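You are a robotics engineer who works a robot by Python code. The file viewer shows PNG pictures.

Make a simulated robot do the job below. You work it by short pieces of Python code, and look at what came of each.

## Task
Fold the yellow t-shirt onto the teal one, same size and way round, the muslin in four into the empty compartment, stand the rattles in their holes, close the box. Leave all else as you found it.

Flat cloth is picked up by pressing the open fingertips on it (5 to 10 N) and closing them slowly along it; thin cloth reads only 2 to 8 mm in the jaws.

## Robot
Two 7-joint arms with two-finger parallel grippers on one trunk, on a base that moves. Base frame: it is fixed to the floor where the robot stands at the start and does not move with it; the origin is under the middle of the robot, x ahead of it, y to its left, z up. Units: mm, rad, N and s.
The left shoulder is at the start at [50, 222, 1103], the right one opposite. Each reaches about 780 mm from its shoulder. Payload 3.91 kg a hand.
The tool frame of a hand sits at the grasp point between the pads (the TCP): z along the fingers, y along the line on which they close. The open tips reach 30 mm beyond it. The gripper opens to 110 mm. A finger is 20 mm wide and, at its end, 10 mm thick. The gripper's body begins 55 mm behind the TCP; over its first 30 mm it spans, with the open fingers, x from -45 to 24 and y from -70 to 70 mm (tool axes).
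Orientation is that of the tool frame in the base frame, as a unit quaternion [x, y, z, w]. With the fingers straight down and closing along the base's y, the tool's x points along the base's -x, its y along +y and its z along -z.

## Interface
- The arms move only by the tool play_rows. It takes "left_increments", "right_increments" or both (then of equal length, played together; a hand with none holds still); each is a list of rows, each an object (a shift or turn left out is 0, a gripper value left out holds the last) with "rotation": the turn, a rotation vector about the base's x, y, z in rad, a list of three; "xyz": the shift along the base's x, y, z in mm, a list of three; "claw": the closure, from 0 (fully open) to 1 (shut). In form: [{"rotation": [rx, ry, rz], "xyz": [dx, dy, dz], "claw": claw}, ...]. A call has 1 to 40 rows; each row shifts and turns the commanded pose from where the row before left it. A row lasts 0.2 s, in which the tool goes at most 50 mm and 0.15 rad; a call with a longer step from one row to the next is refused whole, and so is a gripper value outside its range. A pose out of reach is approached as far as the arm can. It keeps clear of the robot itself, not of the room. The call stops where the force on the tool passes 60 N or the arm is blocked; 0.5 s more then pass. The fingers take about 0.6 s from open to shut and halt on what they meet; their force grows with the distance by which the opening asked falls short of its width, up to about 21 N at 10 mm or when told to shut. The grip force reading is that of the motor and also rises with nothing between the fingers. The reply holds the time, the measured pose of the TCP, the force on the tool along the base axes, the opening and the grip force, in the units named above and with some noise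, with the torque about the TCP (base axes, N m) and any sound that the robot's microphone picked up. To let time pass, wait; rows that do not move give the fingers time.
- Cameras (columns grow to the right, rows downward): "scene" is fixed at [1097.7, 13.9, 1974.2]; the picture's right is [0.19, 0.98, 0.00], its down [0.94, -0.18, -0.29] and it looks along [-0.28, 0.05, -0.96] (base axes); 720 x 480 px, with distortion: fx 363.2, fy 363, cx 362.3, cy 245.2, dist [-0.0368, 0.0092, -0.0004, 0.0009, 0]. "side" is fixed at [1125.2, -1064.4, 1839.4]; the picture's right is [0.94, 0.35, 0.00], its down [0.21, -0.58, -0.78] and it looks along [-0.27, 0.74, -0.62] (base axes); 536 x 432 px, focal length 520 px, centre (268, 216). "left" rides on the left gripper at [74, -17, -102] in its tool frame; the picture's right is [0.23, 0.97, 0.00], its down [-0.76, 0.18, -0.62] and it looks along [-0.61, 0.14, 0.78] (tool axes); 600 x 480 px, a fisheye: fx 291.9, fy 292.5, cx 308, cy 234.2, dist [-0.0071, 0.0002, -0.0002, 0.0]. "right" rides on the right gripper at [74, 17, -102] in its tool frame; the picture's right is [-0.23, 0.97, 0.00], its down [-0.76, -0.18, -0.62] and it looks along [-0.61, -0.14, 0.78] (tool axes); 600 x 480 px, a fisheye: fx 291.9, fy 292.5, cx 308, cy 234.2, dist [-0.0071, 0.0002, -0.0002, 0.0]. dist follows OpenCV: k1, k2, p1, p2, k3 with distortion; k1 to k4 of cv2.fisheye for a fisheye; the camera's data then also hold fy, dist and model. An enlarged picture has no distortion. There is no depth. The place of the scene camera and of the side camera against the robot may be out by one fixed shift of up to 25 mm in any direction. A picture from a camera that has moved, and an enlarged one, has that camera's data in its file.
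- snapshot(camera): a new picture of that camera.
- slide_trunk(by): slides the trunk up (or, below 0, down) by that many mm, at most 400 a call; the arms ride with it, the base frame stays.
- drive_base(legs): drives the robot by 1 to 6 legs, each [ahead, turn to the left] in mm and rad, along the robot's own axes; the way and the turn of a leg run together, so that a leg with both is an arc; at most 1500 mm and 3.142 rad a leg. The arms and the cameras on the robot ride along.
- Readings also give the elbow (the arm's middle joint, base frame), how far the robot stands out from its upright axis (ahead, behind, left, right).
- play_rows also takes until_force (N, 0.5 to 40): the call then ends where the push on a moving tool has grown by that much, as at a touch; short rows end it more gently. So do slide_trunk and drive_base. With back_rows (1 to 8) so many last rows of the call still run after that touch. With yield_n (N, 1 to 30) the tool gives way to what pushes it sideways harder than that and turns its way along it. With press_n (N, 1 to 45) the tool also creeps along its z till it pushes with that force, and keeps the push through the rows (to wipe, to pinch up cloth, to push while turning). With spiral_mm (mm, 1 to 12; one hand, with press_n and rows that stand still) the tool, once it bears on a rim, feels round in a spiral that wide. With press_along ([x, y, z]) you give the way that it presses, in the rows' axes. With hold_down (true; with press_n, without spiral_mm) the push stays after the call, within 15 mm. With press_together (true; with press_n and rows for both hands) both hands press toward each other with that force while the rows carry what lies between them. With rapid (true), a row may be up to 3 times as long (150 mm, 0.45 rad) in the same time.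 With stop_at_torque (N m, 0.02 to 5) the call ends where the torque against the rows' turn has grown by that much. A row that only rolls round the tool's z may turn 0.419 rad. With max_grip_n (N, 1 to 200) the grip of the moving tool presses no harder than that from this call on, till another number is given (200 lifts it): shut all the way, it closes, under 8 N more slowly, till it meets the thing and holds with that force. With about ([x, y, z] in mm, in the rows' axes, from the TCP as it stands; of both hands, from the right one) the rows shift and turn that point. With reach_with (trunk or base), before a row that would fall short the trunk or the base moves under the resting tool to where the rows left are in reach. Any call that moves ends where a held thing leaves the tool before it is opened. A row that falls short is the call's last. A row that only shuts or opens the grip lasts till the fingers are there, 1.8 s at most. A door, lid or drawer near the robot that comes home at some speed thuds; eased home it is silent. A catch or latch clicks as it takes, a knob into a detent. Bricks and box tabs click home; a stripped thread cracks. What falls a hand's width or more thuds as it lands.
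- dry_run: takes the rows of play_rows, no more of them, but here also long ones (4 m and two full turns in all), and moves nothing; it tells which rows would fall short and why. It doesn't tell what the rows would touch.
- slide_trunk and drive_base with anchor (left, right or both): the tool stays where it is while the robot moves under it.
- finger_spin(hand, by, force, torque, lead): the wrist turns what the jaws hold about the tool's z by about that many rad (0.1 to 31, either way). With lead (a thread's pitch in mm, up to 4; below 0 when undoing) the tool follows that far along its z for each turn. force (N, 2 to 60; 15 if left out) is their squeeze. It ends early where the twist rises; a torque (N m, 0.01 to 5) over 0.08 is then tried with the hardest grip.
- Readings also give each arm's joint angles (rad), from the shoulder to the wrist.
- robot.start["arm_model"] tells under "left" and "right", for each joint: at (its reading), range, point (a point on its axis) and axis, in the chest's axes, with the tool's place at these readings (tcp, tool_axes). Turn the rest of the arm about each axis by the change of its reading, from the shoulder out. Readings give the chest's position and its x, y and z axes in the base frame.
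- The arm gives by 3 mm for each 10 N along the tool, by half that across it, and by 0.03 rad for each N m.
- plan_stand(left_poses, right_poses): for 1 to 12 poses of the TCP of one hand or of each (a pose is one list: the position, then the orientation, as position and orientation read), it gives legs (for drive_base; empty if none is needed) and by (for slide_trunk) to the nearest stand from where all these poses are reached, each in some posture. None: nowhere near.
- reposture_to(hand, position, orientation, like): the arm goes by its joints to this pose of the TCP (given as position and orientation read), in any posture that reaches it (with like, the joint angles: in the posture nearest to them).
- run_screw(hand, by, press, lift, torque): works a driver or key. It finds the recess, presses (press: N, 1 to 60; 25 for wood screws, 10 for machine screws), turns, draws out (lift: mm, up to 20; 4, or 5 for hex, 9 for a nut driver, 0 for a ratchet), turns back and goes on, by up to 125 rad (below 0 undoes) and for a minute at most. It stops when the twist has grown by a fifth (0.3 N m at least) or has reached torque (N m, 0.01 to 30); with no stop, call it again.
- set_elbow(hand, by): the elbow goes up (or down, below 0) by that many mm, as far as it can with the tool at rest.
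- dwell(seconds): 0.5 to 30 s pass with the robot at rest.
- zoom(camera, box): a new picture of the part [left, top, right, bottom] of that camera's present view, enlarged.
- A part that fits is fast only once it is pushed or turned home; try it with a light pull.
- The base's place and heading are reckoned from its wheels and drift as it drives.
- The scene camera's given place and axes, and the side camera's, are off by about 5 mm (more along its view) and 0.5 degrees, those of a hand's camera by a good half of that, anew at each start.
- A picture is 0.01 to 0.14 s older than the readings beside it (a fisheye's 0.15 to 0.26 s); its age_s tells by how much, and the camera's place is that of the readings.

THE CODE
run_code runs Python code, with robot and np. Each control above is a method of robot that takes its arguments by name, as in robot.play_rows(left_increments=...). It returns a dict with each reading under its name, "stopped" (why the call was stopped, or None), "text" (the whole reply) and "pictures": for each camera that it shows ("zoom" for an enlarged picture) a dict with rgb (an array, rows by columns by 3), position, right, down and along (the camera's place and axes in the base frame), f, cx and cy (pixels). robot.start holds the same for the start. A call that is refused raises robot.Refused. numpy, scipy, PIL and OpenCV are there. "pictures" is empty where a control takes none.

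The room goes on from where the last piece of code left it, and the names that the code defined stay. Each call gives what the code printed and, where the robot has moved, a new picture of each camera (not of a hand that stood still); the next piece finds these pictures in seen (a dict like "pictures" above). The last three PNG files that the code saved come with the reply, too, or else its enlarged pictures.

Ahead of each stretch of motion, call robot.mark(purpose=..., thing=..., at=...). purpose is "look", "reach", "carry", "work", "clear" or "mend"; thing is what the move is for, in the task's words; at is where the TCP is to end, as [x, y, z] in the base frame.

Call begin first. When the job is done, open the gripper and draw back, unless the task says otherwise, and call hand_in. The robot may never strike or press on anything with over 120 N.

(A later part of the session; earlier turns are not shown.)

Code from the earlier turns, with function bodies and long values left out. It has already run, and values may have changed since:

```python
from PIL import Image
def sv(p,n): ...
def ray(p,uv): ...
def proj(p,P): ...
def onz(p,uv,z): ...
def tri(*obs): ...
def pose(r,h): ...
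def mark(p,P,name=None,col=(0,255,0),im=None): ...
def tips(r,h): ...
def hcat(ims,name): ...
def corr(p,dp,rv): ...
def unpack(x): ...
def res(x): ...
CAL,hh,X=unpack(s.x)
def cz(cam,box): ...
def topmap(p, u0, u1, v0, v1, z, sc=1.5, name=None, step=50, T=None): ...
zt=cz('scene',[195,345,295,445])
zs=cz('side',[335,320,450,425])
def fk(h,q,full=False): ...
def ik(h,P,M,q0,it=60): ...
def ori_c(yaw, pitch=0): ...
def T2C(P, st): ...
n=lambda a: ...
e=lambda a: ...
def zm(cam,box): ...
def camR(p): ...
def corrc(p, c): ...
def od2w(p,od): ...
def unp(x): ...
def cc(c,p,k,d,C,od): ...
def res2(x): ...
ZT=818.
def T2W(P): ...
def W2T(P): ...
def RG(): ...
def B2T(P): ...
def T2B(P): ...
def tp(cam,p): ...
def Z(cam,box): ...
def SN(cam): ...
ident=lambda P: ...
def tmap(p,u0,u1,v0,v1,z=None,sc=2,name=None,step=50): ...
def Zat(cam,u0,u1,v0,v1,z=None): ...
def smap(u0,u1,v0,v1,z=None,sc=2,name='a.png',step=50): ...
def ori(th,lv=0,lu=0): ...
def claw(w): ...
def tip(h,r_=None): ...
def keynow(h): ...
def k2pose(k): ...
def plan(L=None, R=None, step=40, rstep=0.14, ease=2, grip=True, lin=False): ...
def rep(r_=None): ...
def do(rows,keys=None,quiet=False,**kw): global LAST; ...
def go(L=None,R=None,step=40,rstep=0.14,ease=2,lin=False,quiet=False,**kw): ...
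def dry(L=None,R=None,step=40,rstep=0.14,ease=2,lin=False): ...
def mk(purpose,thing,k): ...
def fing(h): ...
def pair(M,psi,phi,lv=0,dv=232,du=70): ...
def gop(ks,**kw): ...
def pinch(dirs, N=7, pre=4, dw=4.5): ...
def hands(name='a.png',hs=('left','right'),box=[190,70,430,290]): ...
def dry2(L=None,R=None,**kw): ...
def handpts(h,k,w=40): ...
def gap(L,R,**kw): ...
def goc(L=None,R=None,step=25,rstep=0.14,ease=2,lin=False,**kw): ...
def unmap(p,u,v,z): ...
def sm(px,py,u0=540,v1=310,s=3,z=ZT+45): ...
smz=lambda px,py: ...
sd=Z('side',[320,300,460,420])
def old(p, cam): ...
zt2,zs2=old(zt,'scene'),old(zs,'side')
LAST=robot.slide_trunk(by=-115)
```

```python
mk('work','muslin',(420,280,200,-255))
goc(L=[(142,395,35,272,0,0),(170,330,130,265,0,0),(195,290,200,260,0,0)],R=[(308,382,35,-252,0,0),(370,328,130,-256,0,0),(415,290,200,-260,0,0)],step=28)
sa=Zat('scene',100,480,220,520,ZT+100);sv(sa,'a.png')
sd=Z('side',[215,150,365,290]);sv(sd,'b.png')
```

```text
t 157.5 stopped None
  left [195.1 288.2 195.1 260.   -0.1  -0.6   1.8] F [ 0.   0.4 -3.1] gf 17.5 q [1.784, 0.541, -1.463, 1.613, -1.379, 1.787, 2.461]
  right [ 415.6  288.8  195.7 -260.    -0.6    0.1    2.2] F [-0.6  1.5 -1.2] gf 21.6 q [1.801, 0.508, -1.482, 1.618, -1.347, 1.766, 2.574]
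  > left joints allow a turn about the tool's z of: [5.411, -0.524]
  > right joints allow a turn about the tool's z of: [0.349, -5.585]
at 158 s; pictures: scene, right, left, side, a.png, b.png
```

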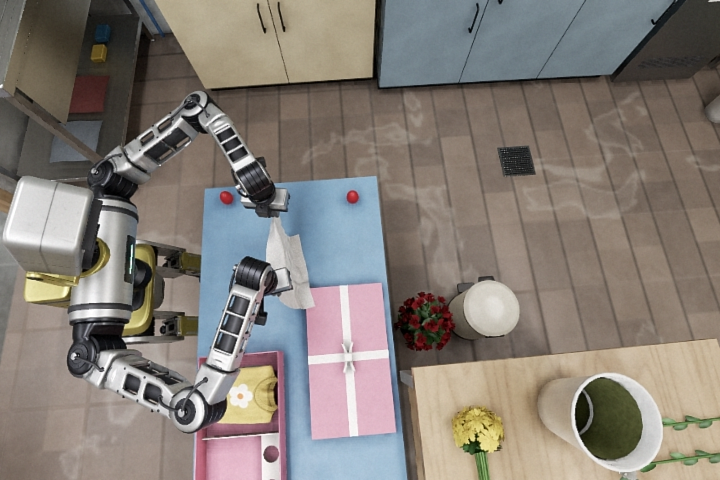

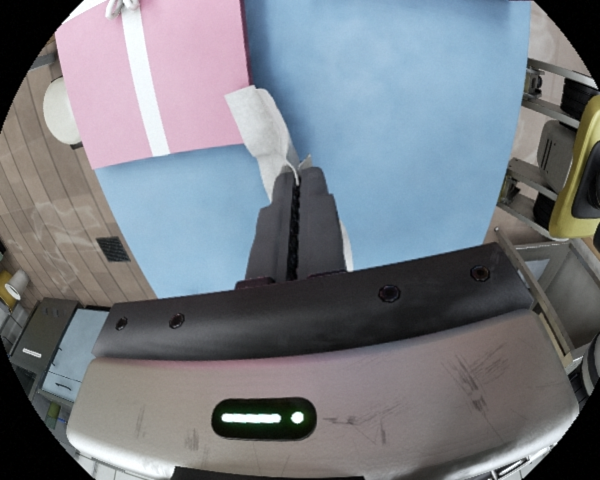

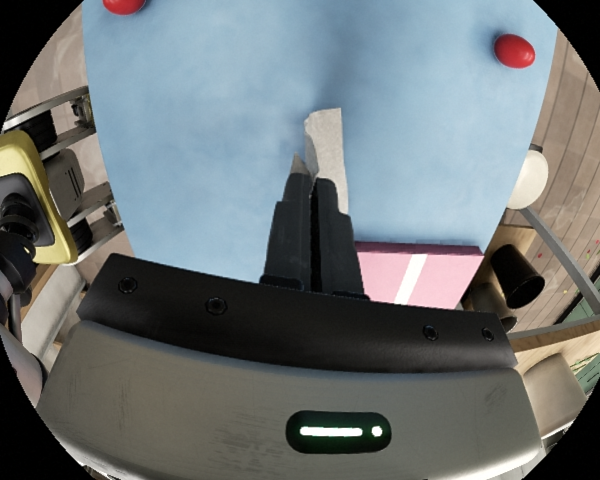

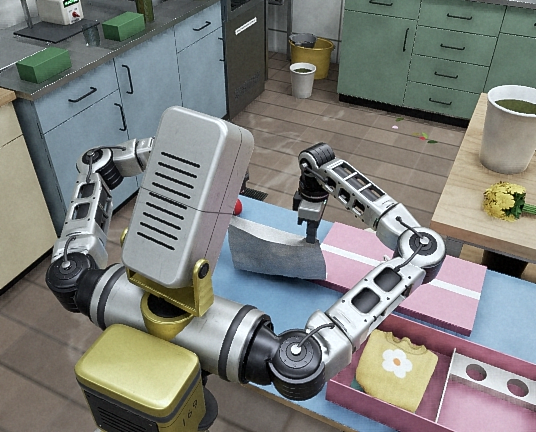

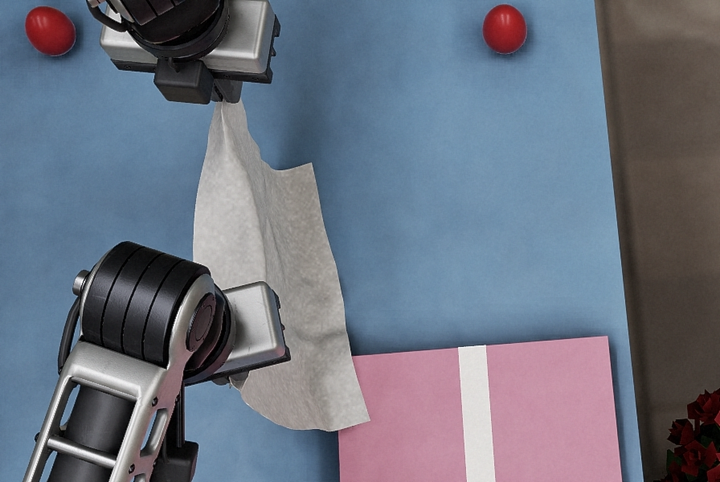

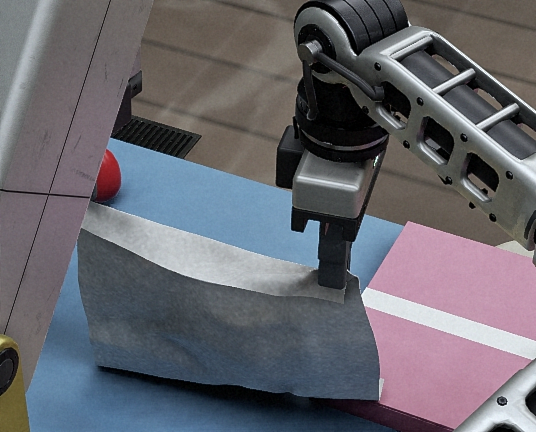

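```python
a_=onz(sa,(313,163),ZT+3);b_=onz(sa,(370,421),ZT+26);print(a_,b_,np.linalg.norm(a_-b_))
def mp(v,h,th,uc=320,half=113,lv=0): return (uc-half,v,h,th,lv,0),(uc+half,v,h,-th,lv,0)
ks=[mp(240,238,250),mp(135,238,236),mp(130,212,236),mp(165,185,238),mp(250,105,248),mp(305,55,252)]
dry2([k[0] for k in ks],[k[1] for k in ks],step=28)
```

```text
[194.73 323.46 821.  ] [439.65 368.67 844.  ] 250.1216661721008
18 rows: every row is in reach
at 158 s; pictures: scene, side
```

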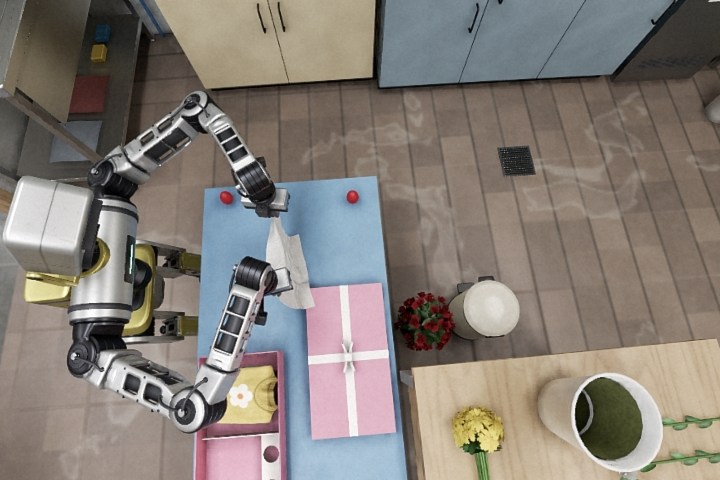

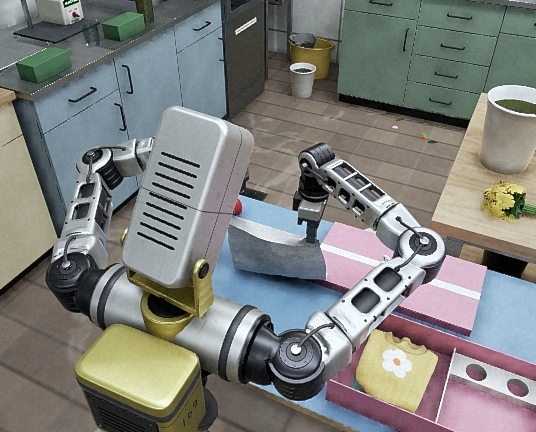

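```python
mk('work','muslin',ks[1][1])
goc(L=[k[0] for k in ks[:2]],R=[k[1] for k in ks[:2]],step=28)
sa=Zat('scene',130,520,40,260,ZT+100);sv(sa,'a.png')
hands('b.png',box=[200,50,420,260])
```

```text
t 160.4 stopped None
  left [206.5 134.9 237.7 235.9  -0.3   0.4   1.8] F [ 2.5 -1.1 -0.4] gf 17.5 q [1.995, 0.684, -1.401, 2.133, -1.044, 1.744, 2.464]
  right [ 432.2  135.4  238.  -236.    -0.1    0.1    2.2] F [-1.3  0.4 -0.2] gf 21.1 q [2.025, 0.682, -1.415, 2.157, -1.026, 1.728, 2.564]
  > left joints allow a turn about the tool's z of: [5.585, -1.222]
  > right joints allow a turn about the tool's z of: [1.047, -5.585]
at 161 s; pictures: scene, right, left, side, a.png, b.png
```

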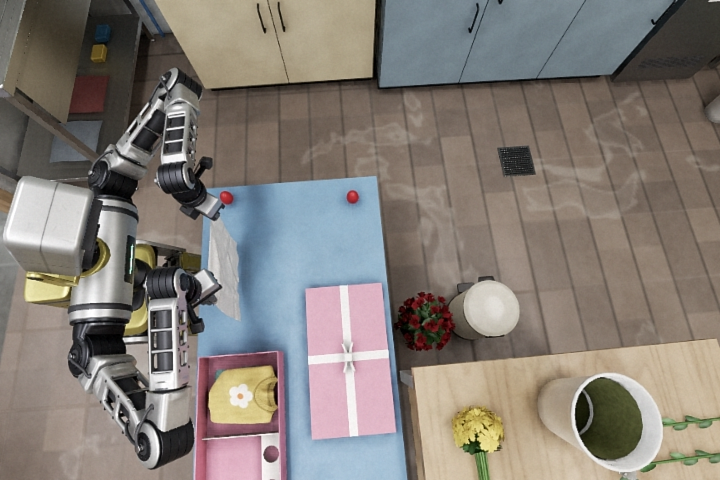

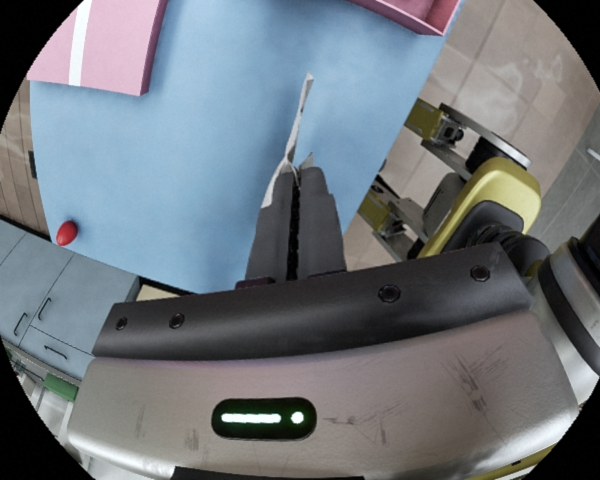

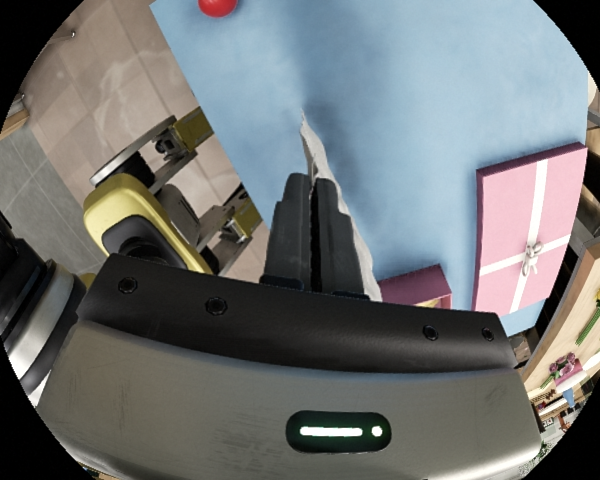

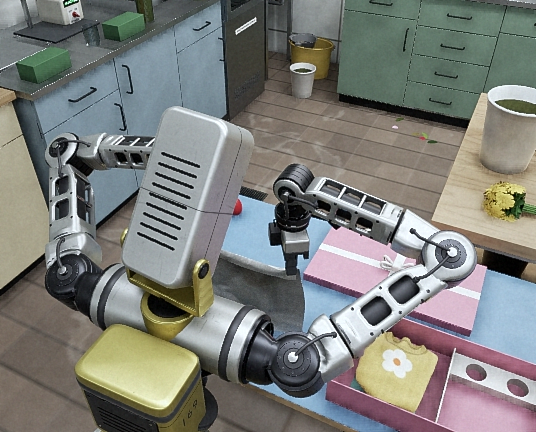

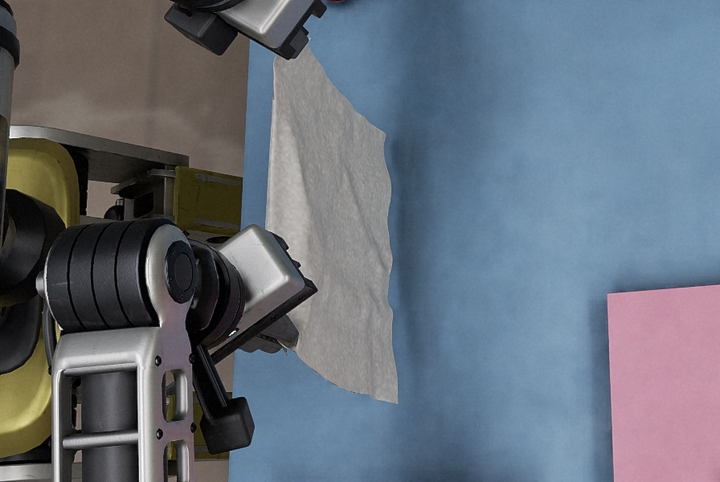

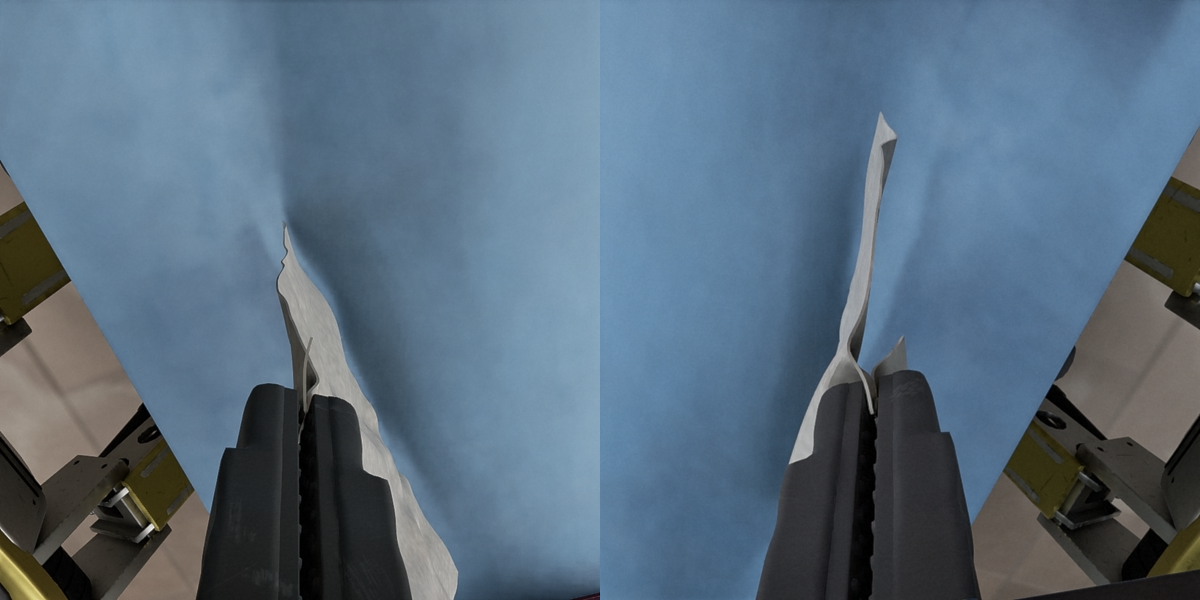

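```python
ks=[mp(128,212,236),mp(160,190,238),mp(245,108,246),mp(300,60,252)]
mk('work','muslin',ks[-1][1])
goc(L=[k[0] for k in ks],R=[k[1] for k in ks],step=22)
smap(120,540,40,380,sc=2.5)
```

```text
t 164.4 stopped None
  left [207.2 300.6  60.  252.    0.4  -0.4   1.8] F [ 1.1 -3.2 -0.6] gf 17.3 q [1.635, 0.518, -1.703, 1.634, -1.529, 1.471, 2.328]
  right [ 433.1  299.6   59.8 -251.9    0.2   -0.1    2.2] F [0.9 1.7 0.6] gf 20.8 q [1.649, 0.574, -1.721, 1.693, -1.52, 1.454, 2.405]
  > left joints allow a turn about the tool's z of: [5.236, -0.698]
  > right joints allow a turn about the tool's z of: [0.524, -5.411]
at 164 s; pictures: scene, right, left, side, a.png
```

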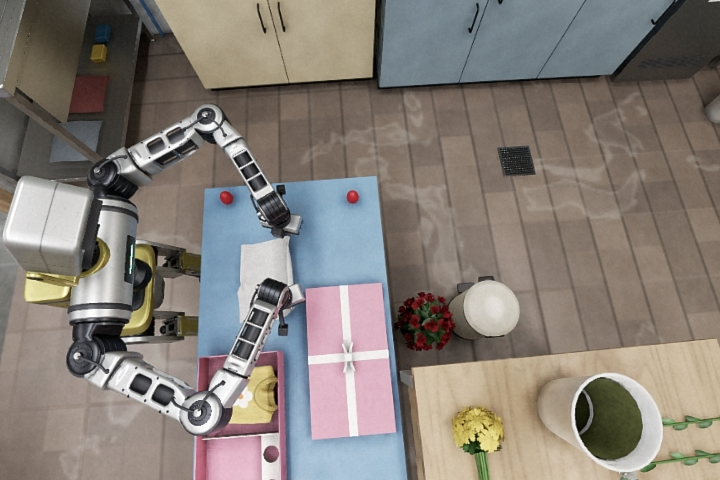

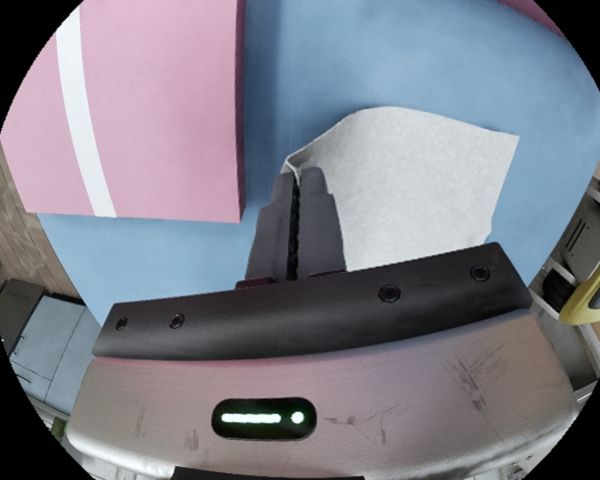

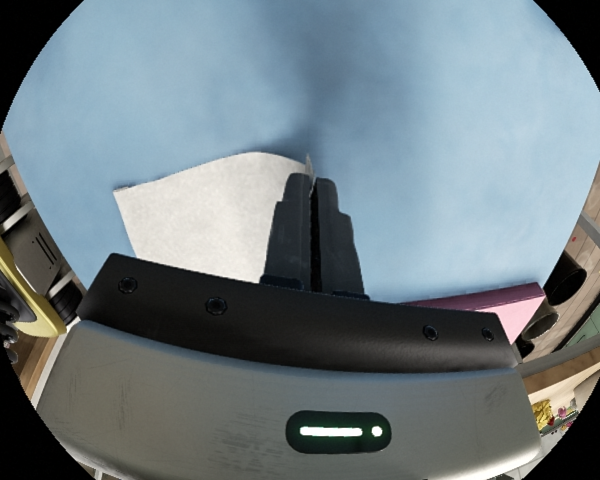

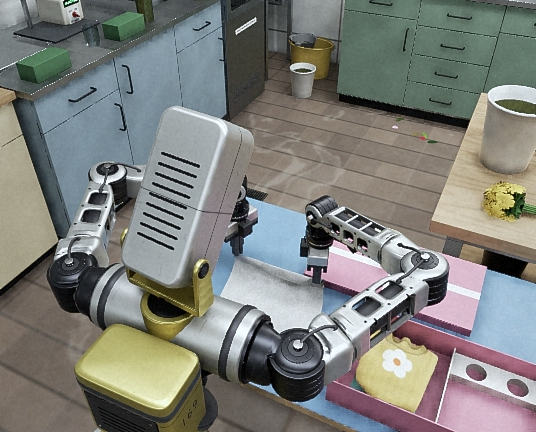

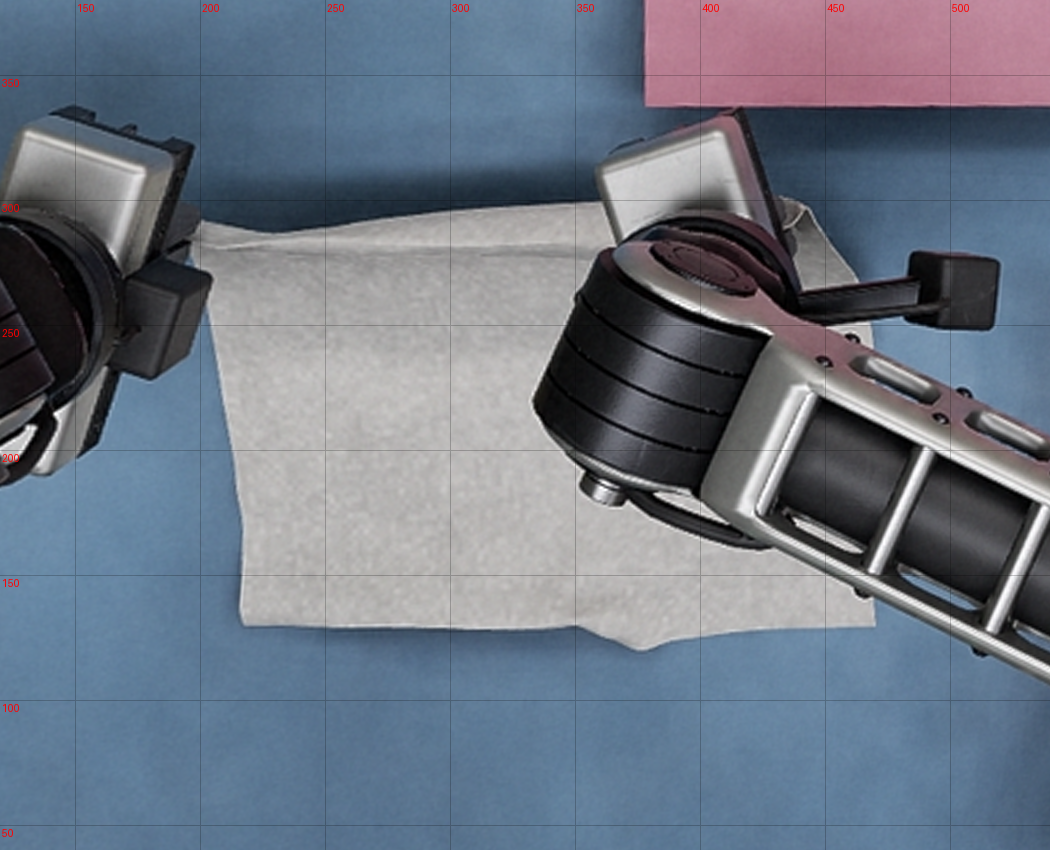

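```python
la=Z('left',[95,150,195,270]);ra=Z('right',[440,110,550,260]);sa=Zat('scene',200,490,100,180)
hcat([Image.fromarray(la['rgb']),Image.fromarray(ra['rgb'])],'b.png');tmap(sa,200,490,100,180,sc=4,step=20,name='a.png')
sv(Z('side',[215,250,335,330]),'c.png')
```

```text
at 164 s; pictures: b.png, a.png, c.png
```

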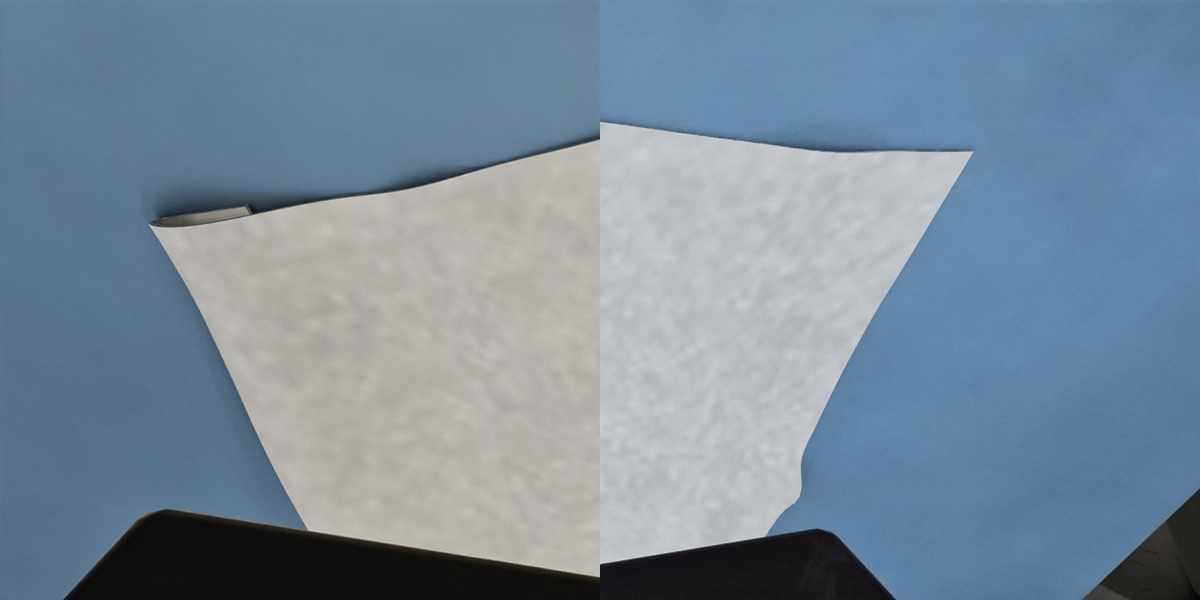

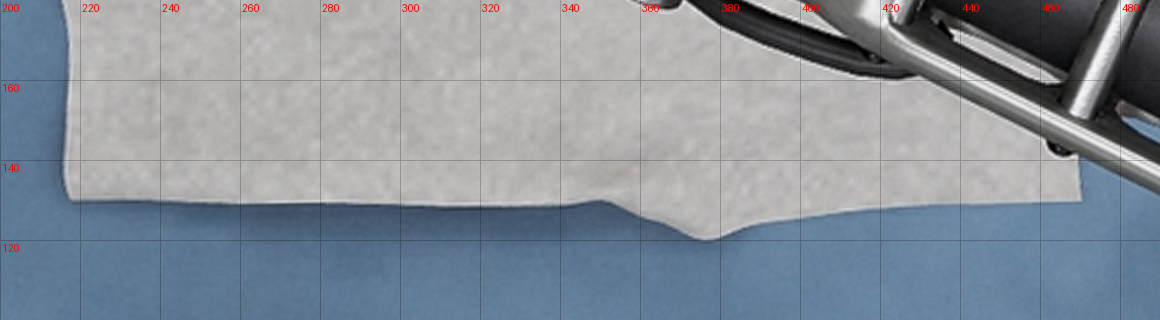

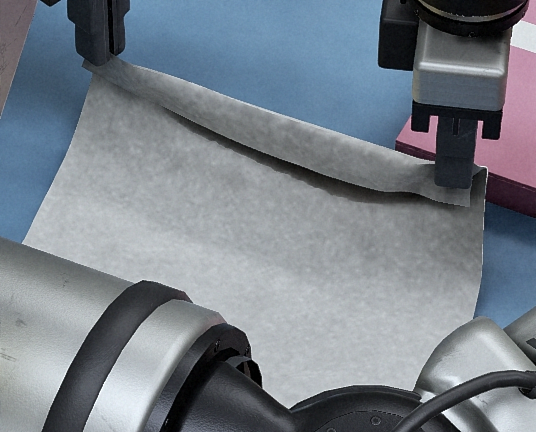

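```python
goc(L=[(228,356,56,256,0,0)],R=[(453,332,58,-250,0,0)],step=16)
smap(120,540,80,420,sc=2.5)
hcat([Image.fromarray(Z('left',[80,120,360,300])['rgb']),Image.fromarray(Z('right',[260,80,550,280])['rgb'])],'b.png')
```

```text
t 166.0 stopped None
  left [227.9 355.5  55.9 255.7  -0.2  -0.    1.8] F [ 0.1 -0.7  1.8] gf 17.3 q [1.606, 0.349, -1.689, 1.302, -1.51, 1.478, 2.234]
  right [ 453.2  332.4   58.2 -250.4    0.1   -0.1    2.2] F [ 0.2  2.2 -0.9] gf 21.6 q [1.635, 0.574, -1.716, 1.557, -1.513, 1.459, 2.243]
  > left joints allow a turn about the tool's z of: [5.236, -0.698]
  > right joints allow a turn about the tool's z of: [0.698, -5.236]
at 166 s; pictures: scene, right, left, side, a.png, b.png
```

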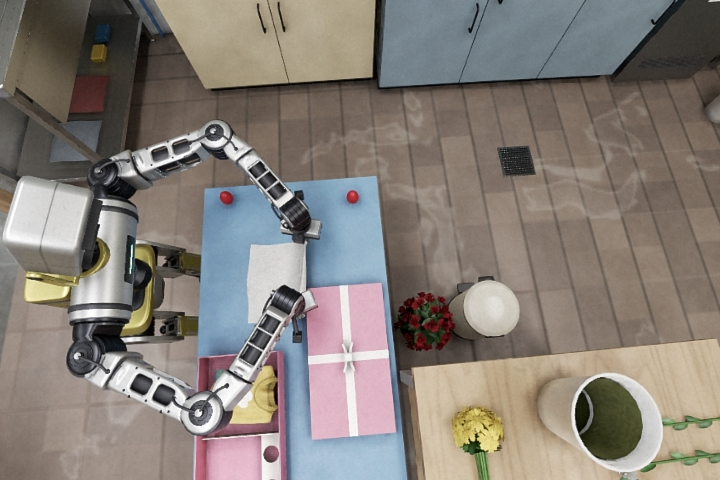

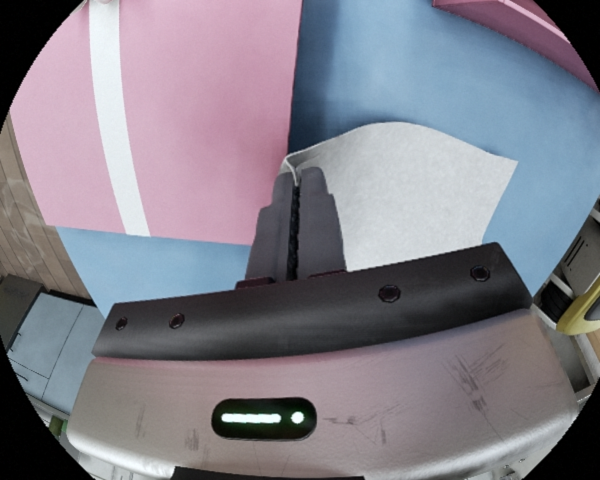

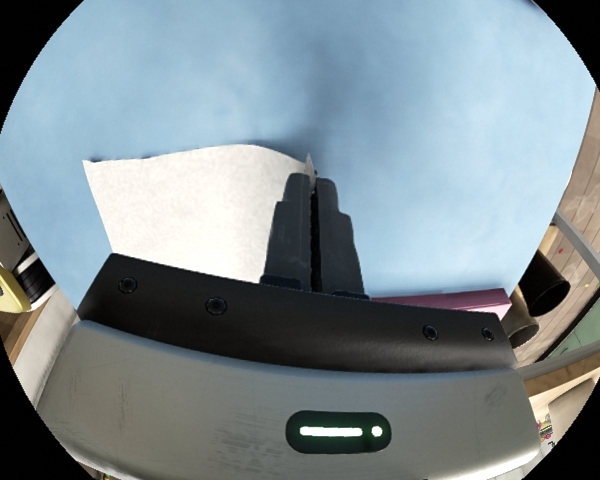

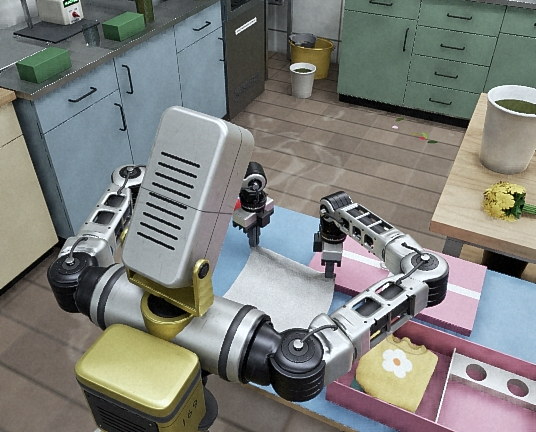

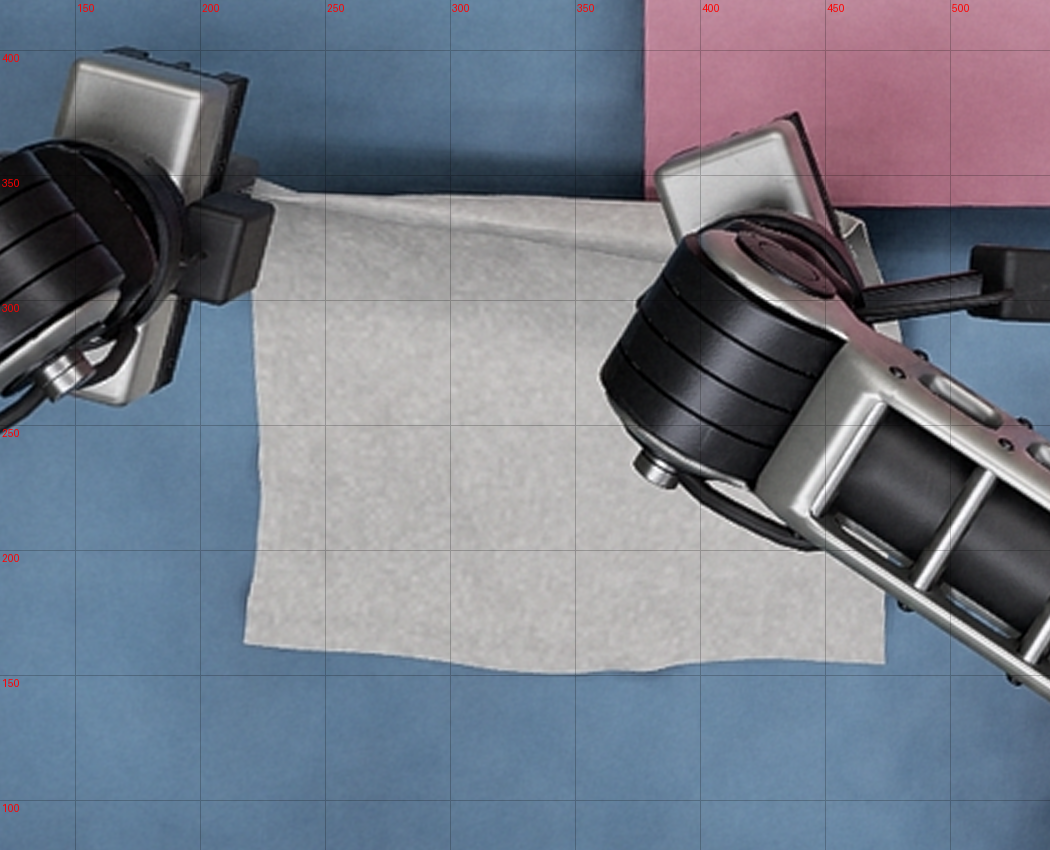

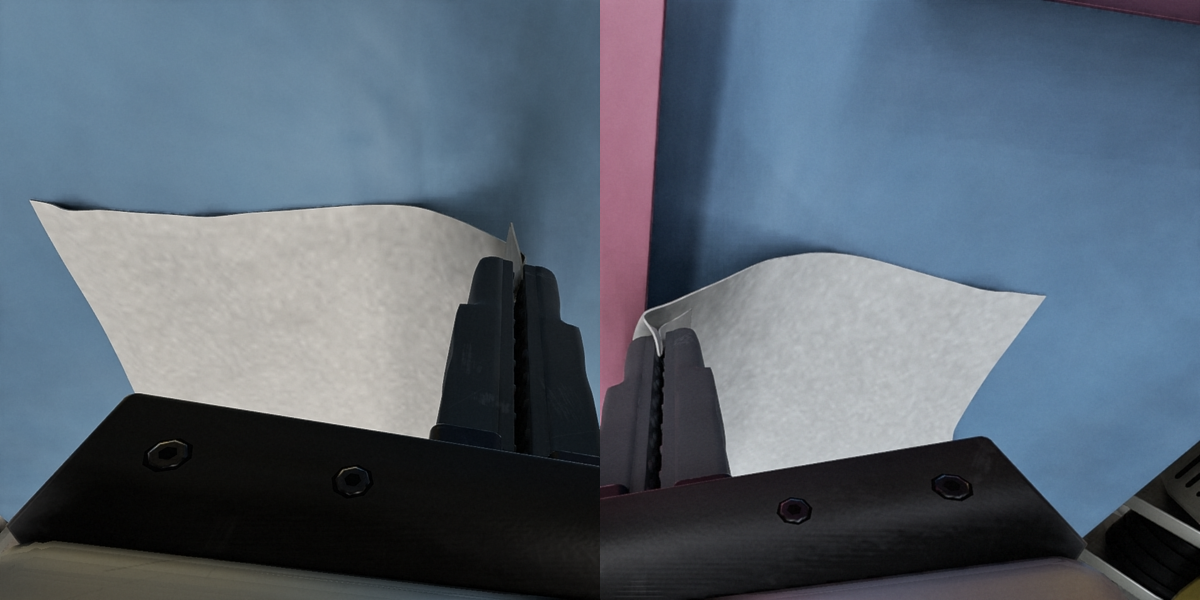

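```python
mk('work','muslin',(459,196,8,-252))
goc(L=[(230,290,76,255,0,0),(231,235,48,254,0,0),(231,197,9,254,0,0)],R=[(457,280,70,-251,0,0),(459,230,44,-252,0,0),(459,195,9,-252,0,0)],step=18)
smap(120,540,80,420,sc=2.5)
hcat([Image.fromarray(Z('left',[170,80,480,300])['rgb']),Image.fromarray(Z('right',[130,70,440,290])['rgb'])],'b.png')
```

```text
t 169.0 stopped None
  left [231.1 197.1   9.8 254.2  -0.1   0.1   1.8] F [ 0.4 -0.5  1.2] gf 17.4 q [1.555, 0.565, -1.784, 2.019, -1.679, 1.375, 2.723]
  right [ 458.6  194.6    9.1 -251.4   -0.3   -0.2    2.2] F [-0.   1.6  1.2] gf 20.9 q [1.567, 0.766, -1.812, 2.133, -1.7, 1.363, 2.663]
  > left joints allow a turn about the tool's z of: [5.585, -0.175]
  > right joints allow a turn about the tool's z of: [0.349, -5.585]
at 169 s; pictures: scene, right, left, side, a.png, b.png
```

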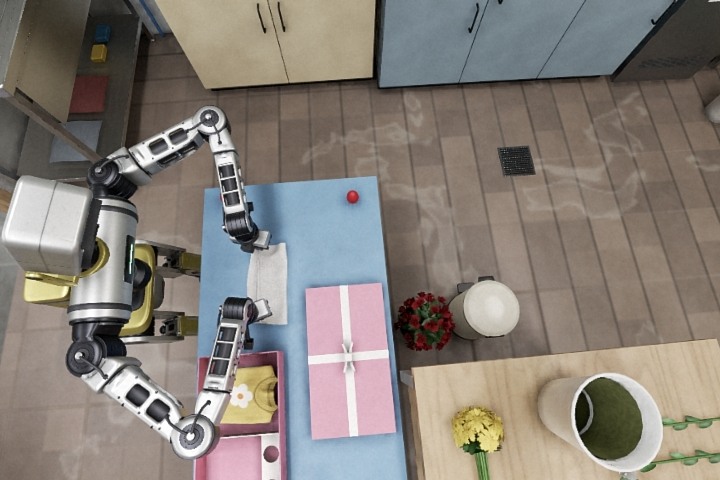

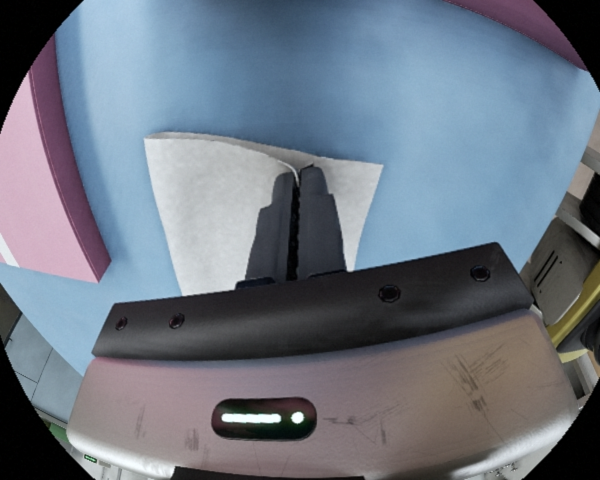

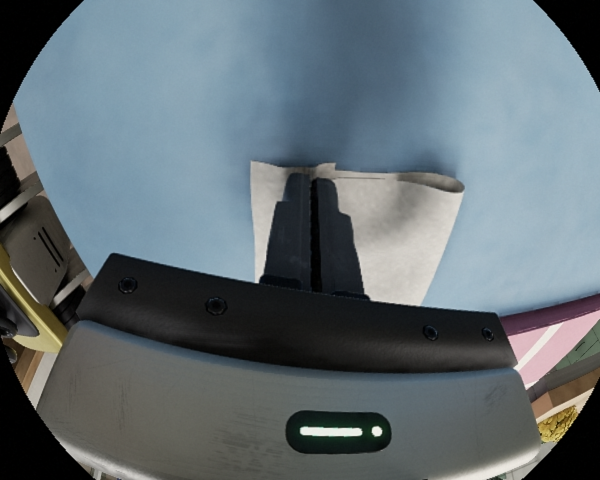

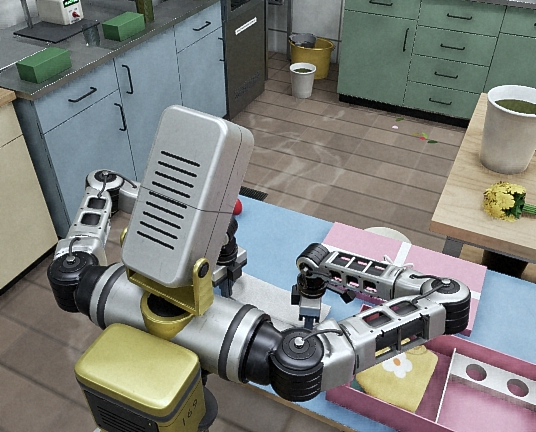

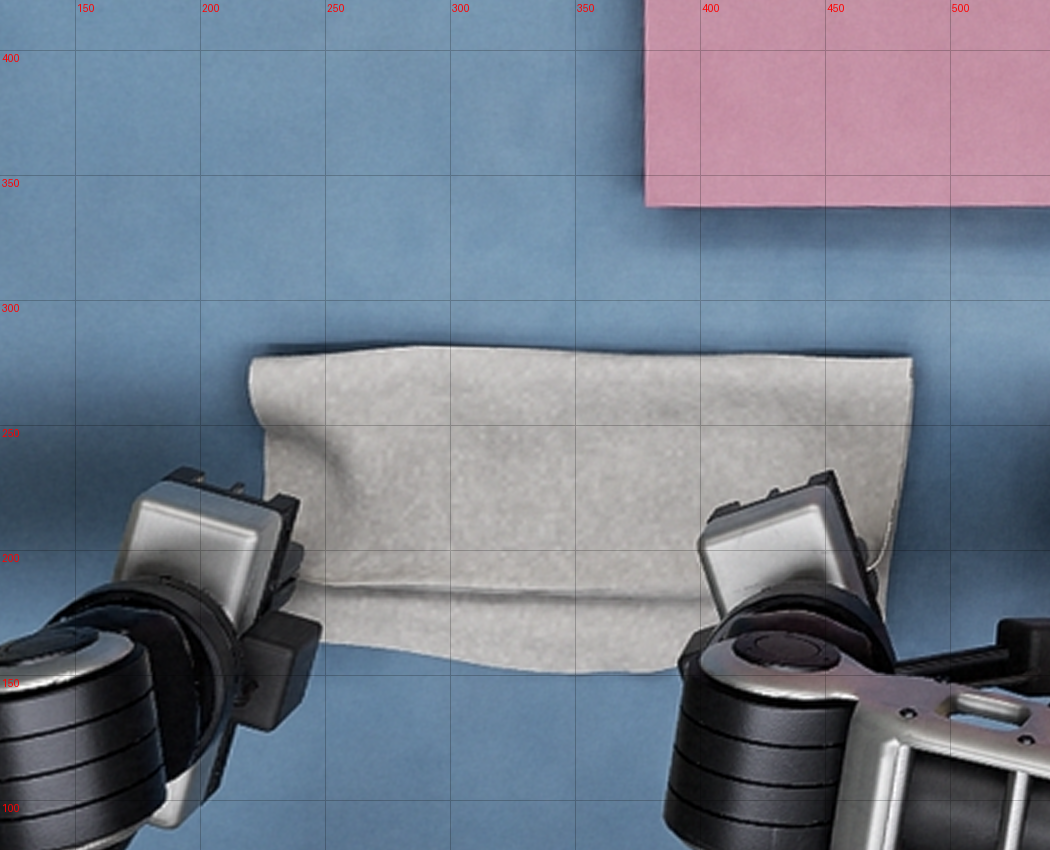

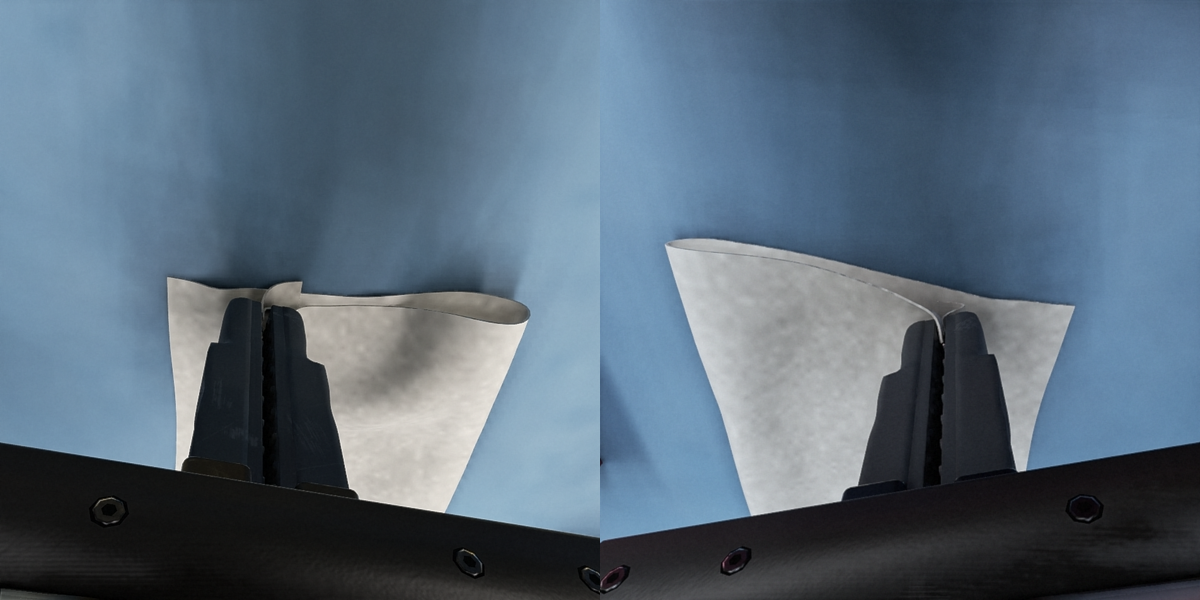

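```python
goc(L=[(231,190,27,254,0,0),(231,175,25,254,0,0),(231,178,13,254,0,0),(231,198,7,254,0,0)],R=[(459,188,27,-252,0,0),(459,173,25,-252,0,0),(459,176,13,-252,0,0),(459,196,7,-252,0,0)],step=10,ease=1)
smap(120,540,80,420,sc=2.5)
hcat([Image.fromarray(Z('left',[200,100,480,280])['rgb']),Image.fromarray(Z('right',[130,90,420,270])['rgb'])],'b.png')
```

```text
t 171.1 stopped None
  left [231.4 198.5   6.8 254.1  -0.1   0.1   1.8] F [0.2 0.1 0.1] gf 17.8 q [1.56, 0.56, -1.799, 2.011, -1.677, 1.363, 2.719]
  right [ 459.1  196.5    6.8 -252.2    0.2    0.1    2.2] F [-0.7  1.2  0. ] gf 21.2 q [1.576, 0.761, -1.829, 2.129, -1.707, 1.353, 2.681]
  > left joints allow a turn about the tool's z of: [5.585, -0.349]
  > right joints allow a turn about the tool's z of: [0.349, -5.585]
at 171 s; pictures: scene, left, side, a.png, b.png
```

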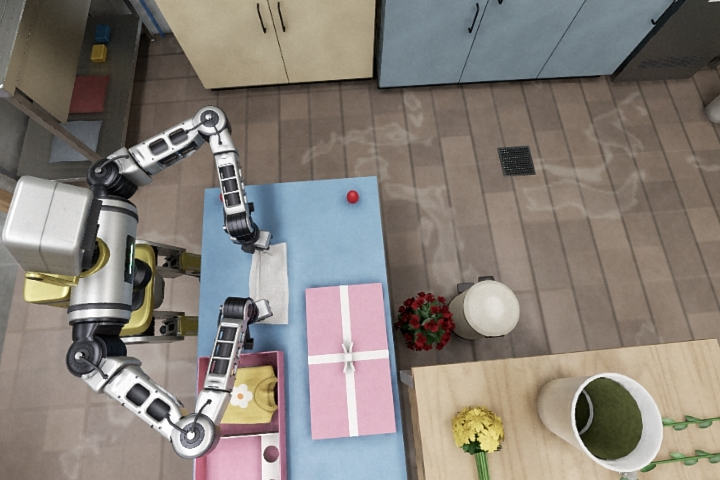

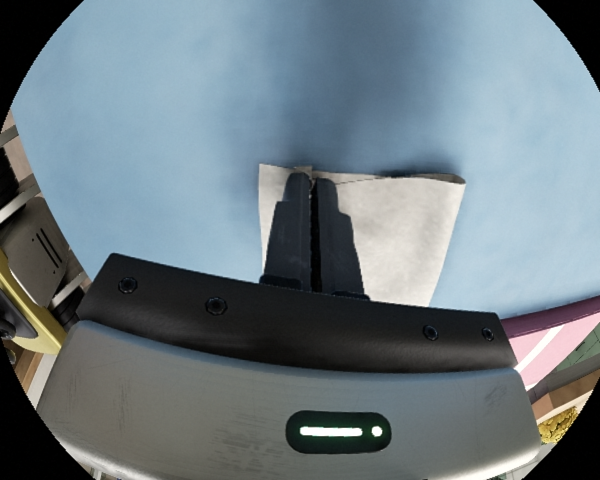

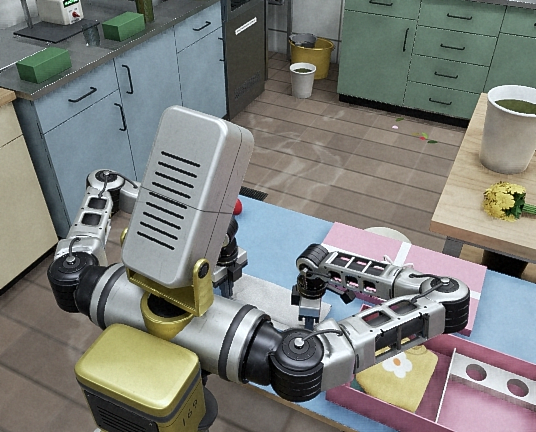

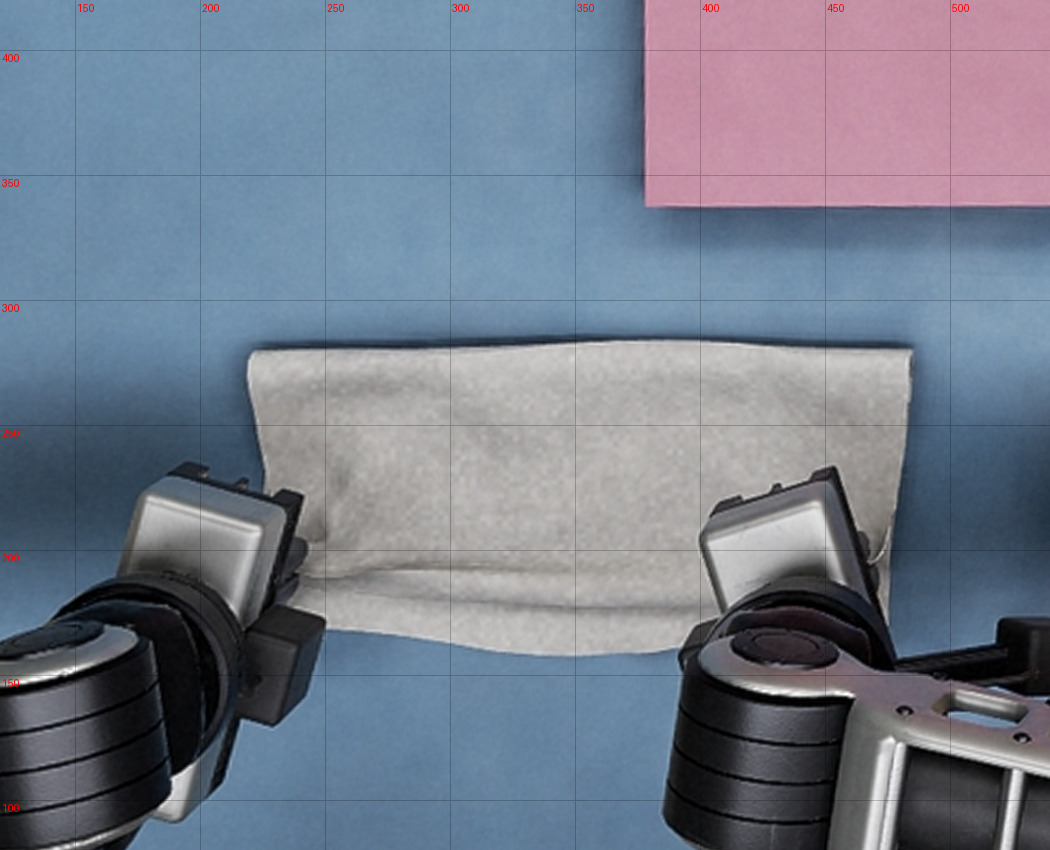

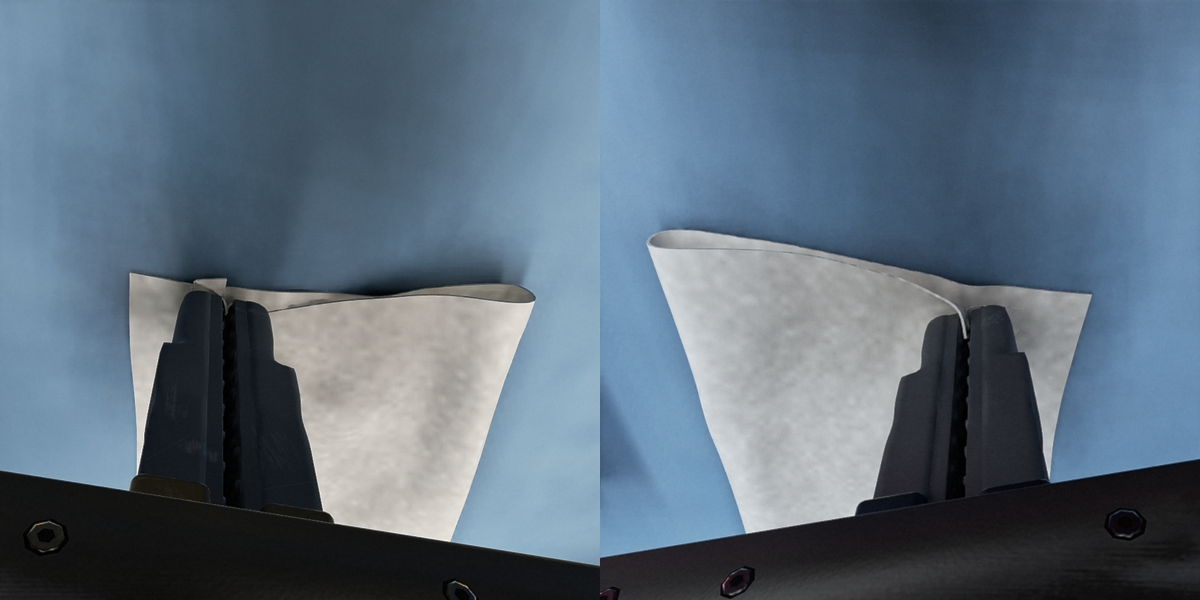

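```python
mk('clear','muslin',(440,150,70,-200))
go(L=[(226.5,182,5.5,254,0,0,36)],R=[(464,180.5,5.5,-252,0,0,36)],step=3,ease=0,quiet=True)
go(L=[(226,180,35,252,0,0,36),(235,215,75,225,0,0,34)],R=[(465,178,35,-250,0,0,36),(475,165,75,-223,0,0,34)],step=30)
smap(120,540,80,420,sc=2.5)
hcat([Image.fromarray(Z('left',[130,60,520,320])['rgb']),Image.fromarray(Z('right',[90,50,480,310])['rgb'])],'b.png')
```

```text
t 174.6 stopped None
  left [235.  214.8  74.6 224.9   0.    0.3  35.6] F [ 0.5 -0.2 -0.9] gf 0.0 q [1.667, 0.557, -1.681, 1.974, -1.518, 1.482, 2.157]
  right [ 474.9  165.1   75.1 -223.1    0.5    0.1   36. ] F [ 0.   2.7 -0.2] gf 0.0 q [1.702, 0.867, -1.712, 2.299, -1.543, 1.485, 2.213]
  > left joints allow a turn about the tool's z of: [5.061, -0.873]
  > right joints allow a turn about the tool's z of: [0.698, -5.061]
at 175 s; pictures: scene, right, left, side, a.png, b.png
```

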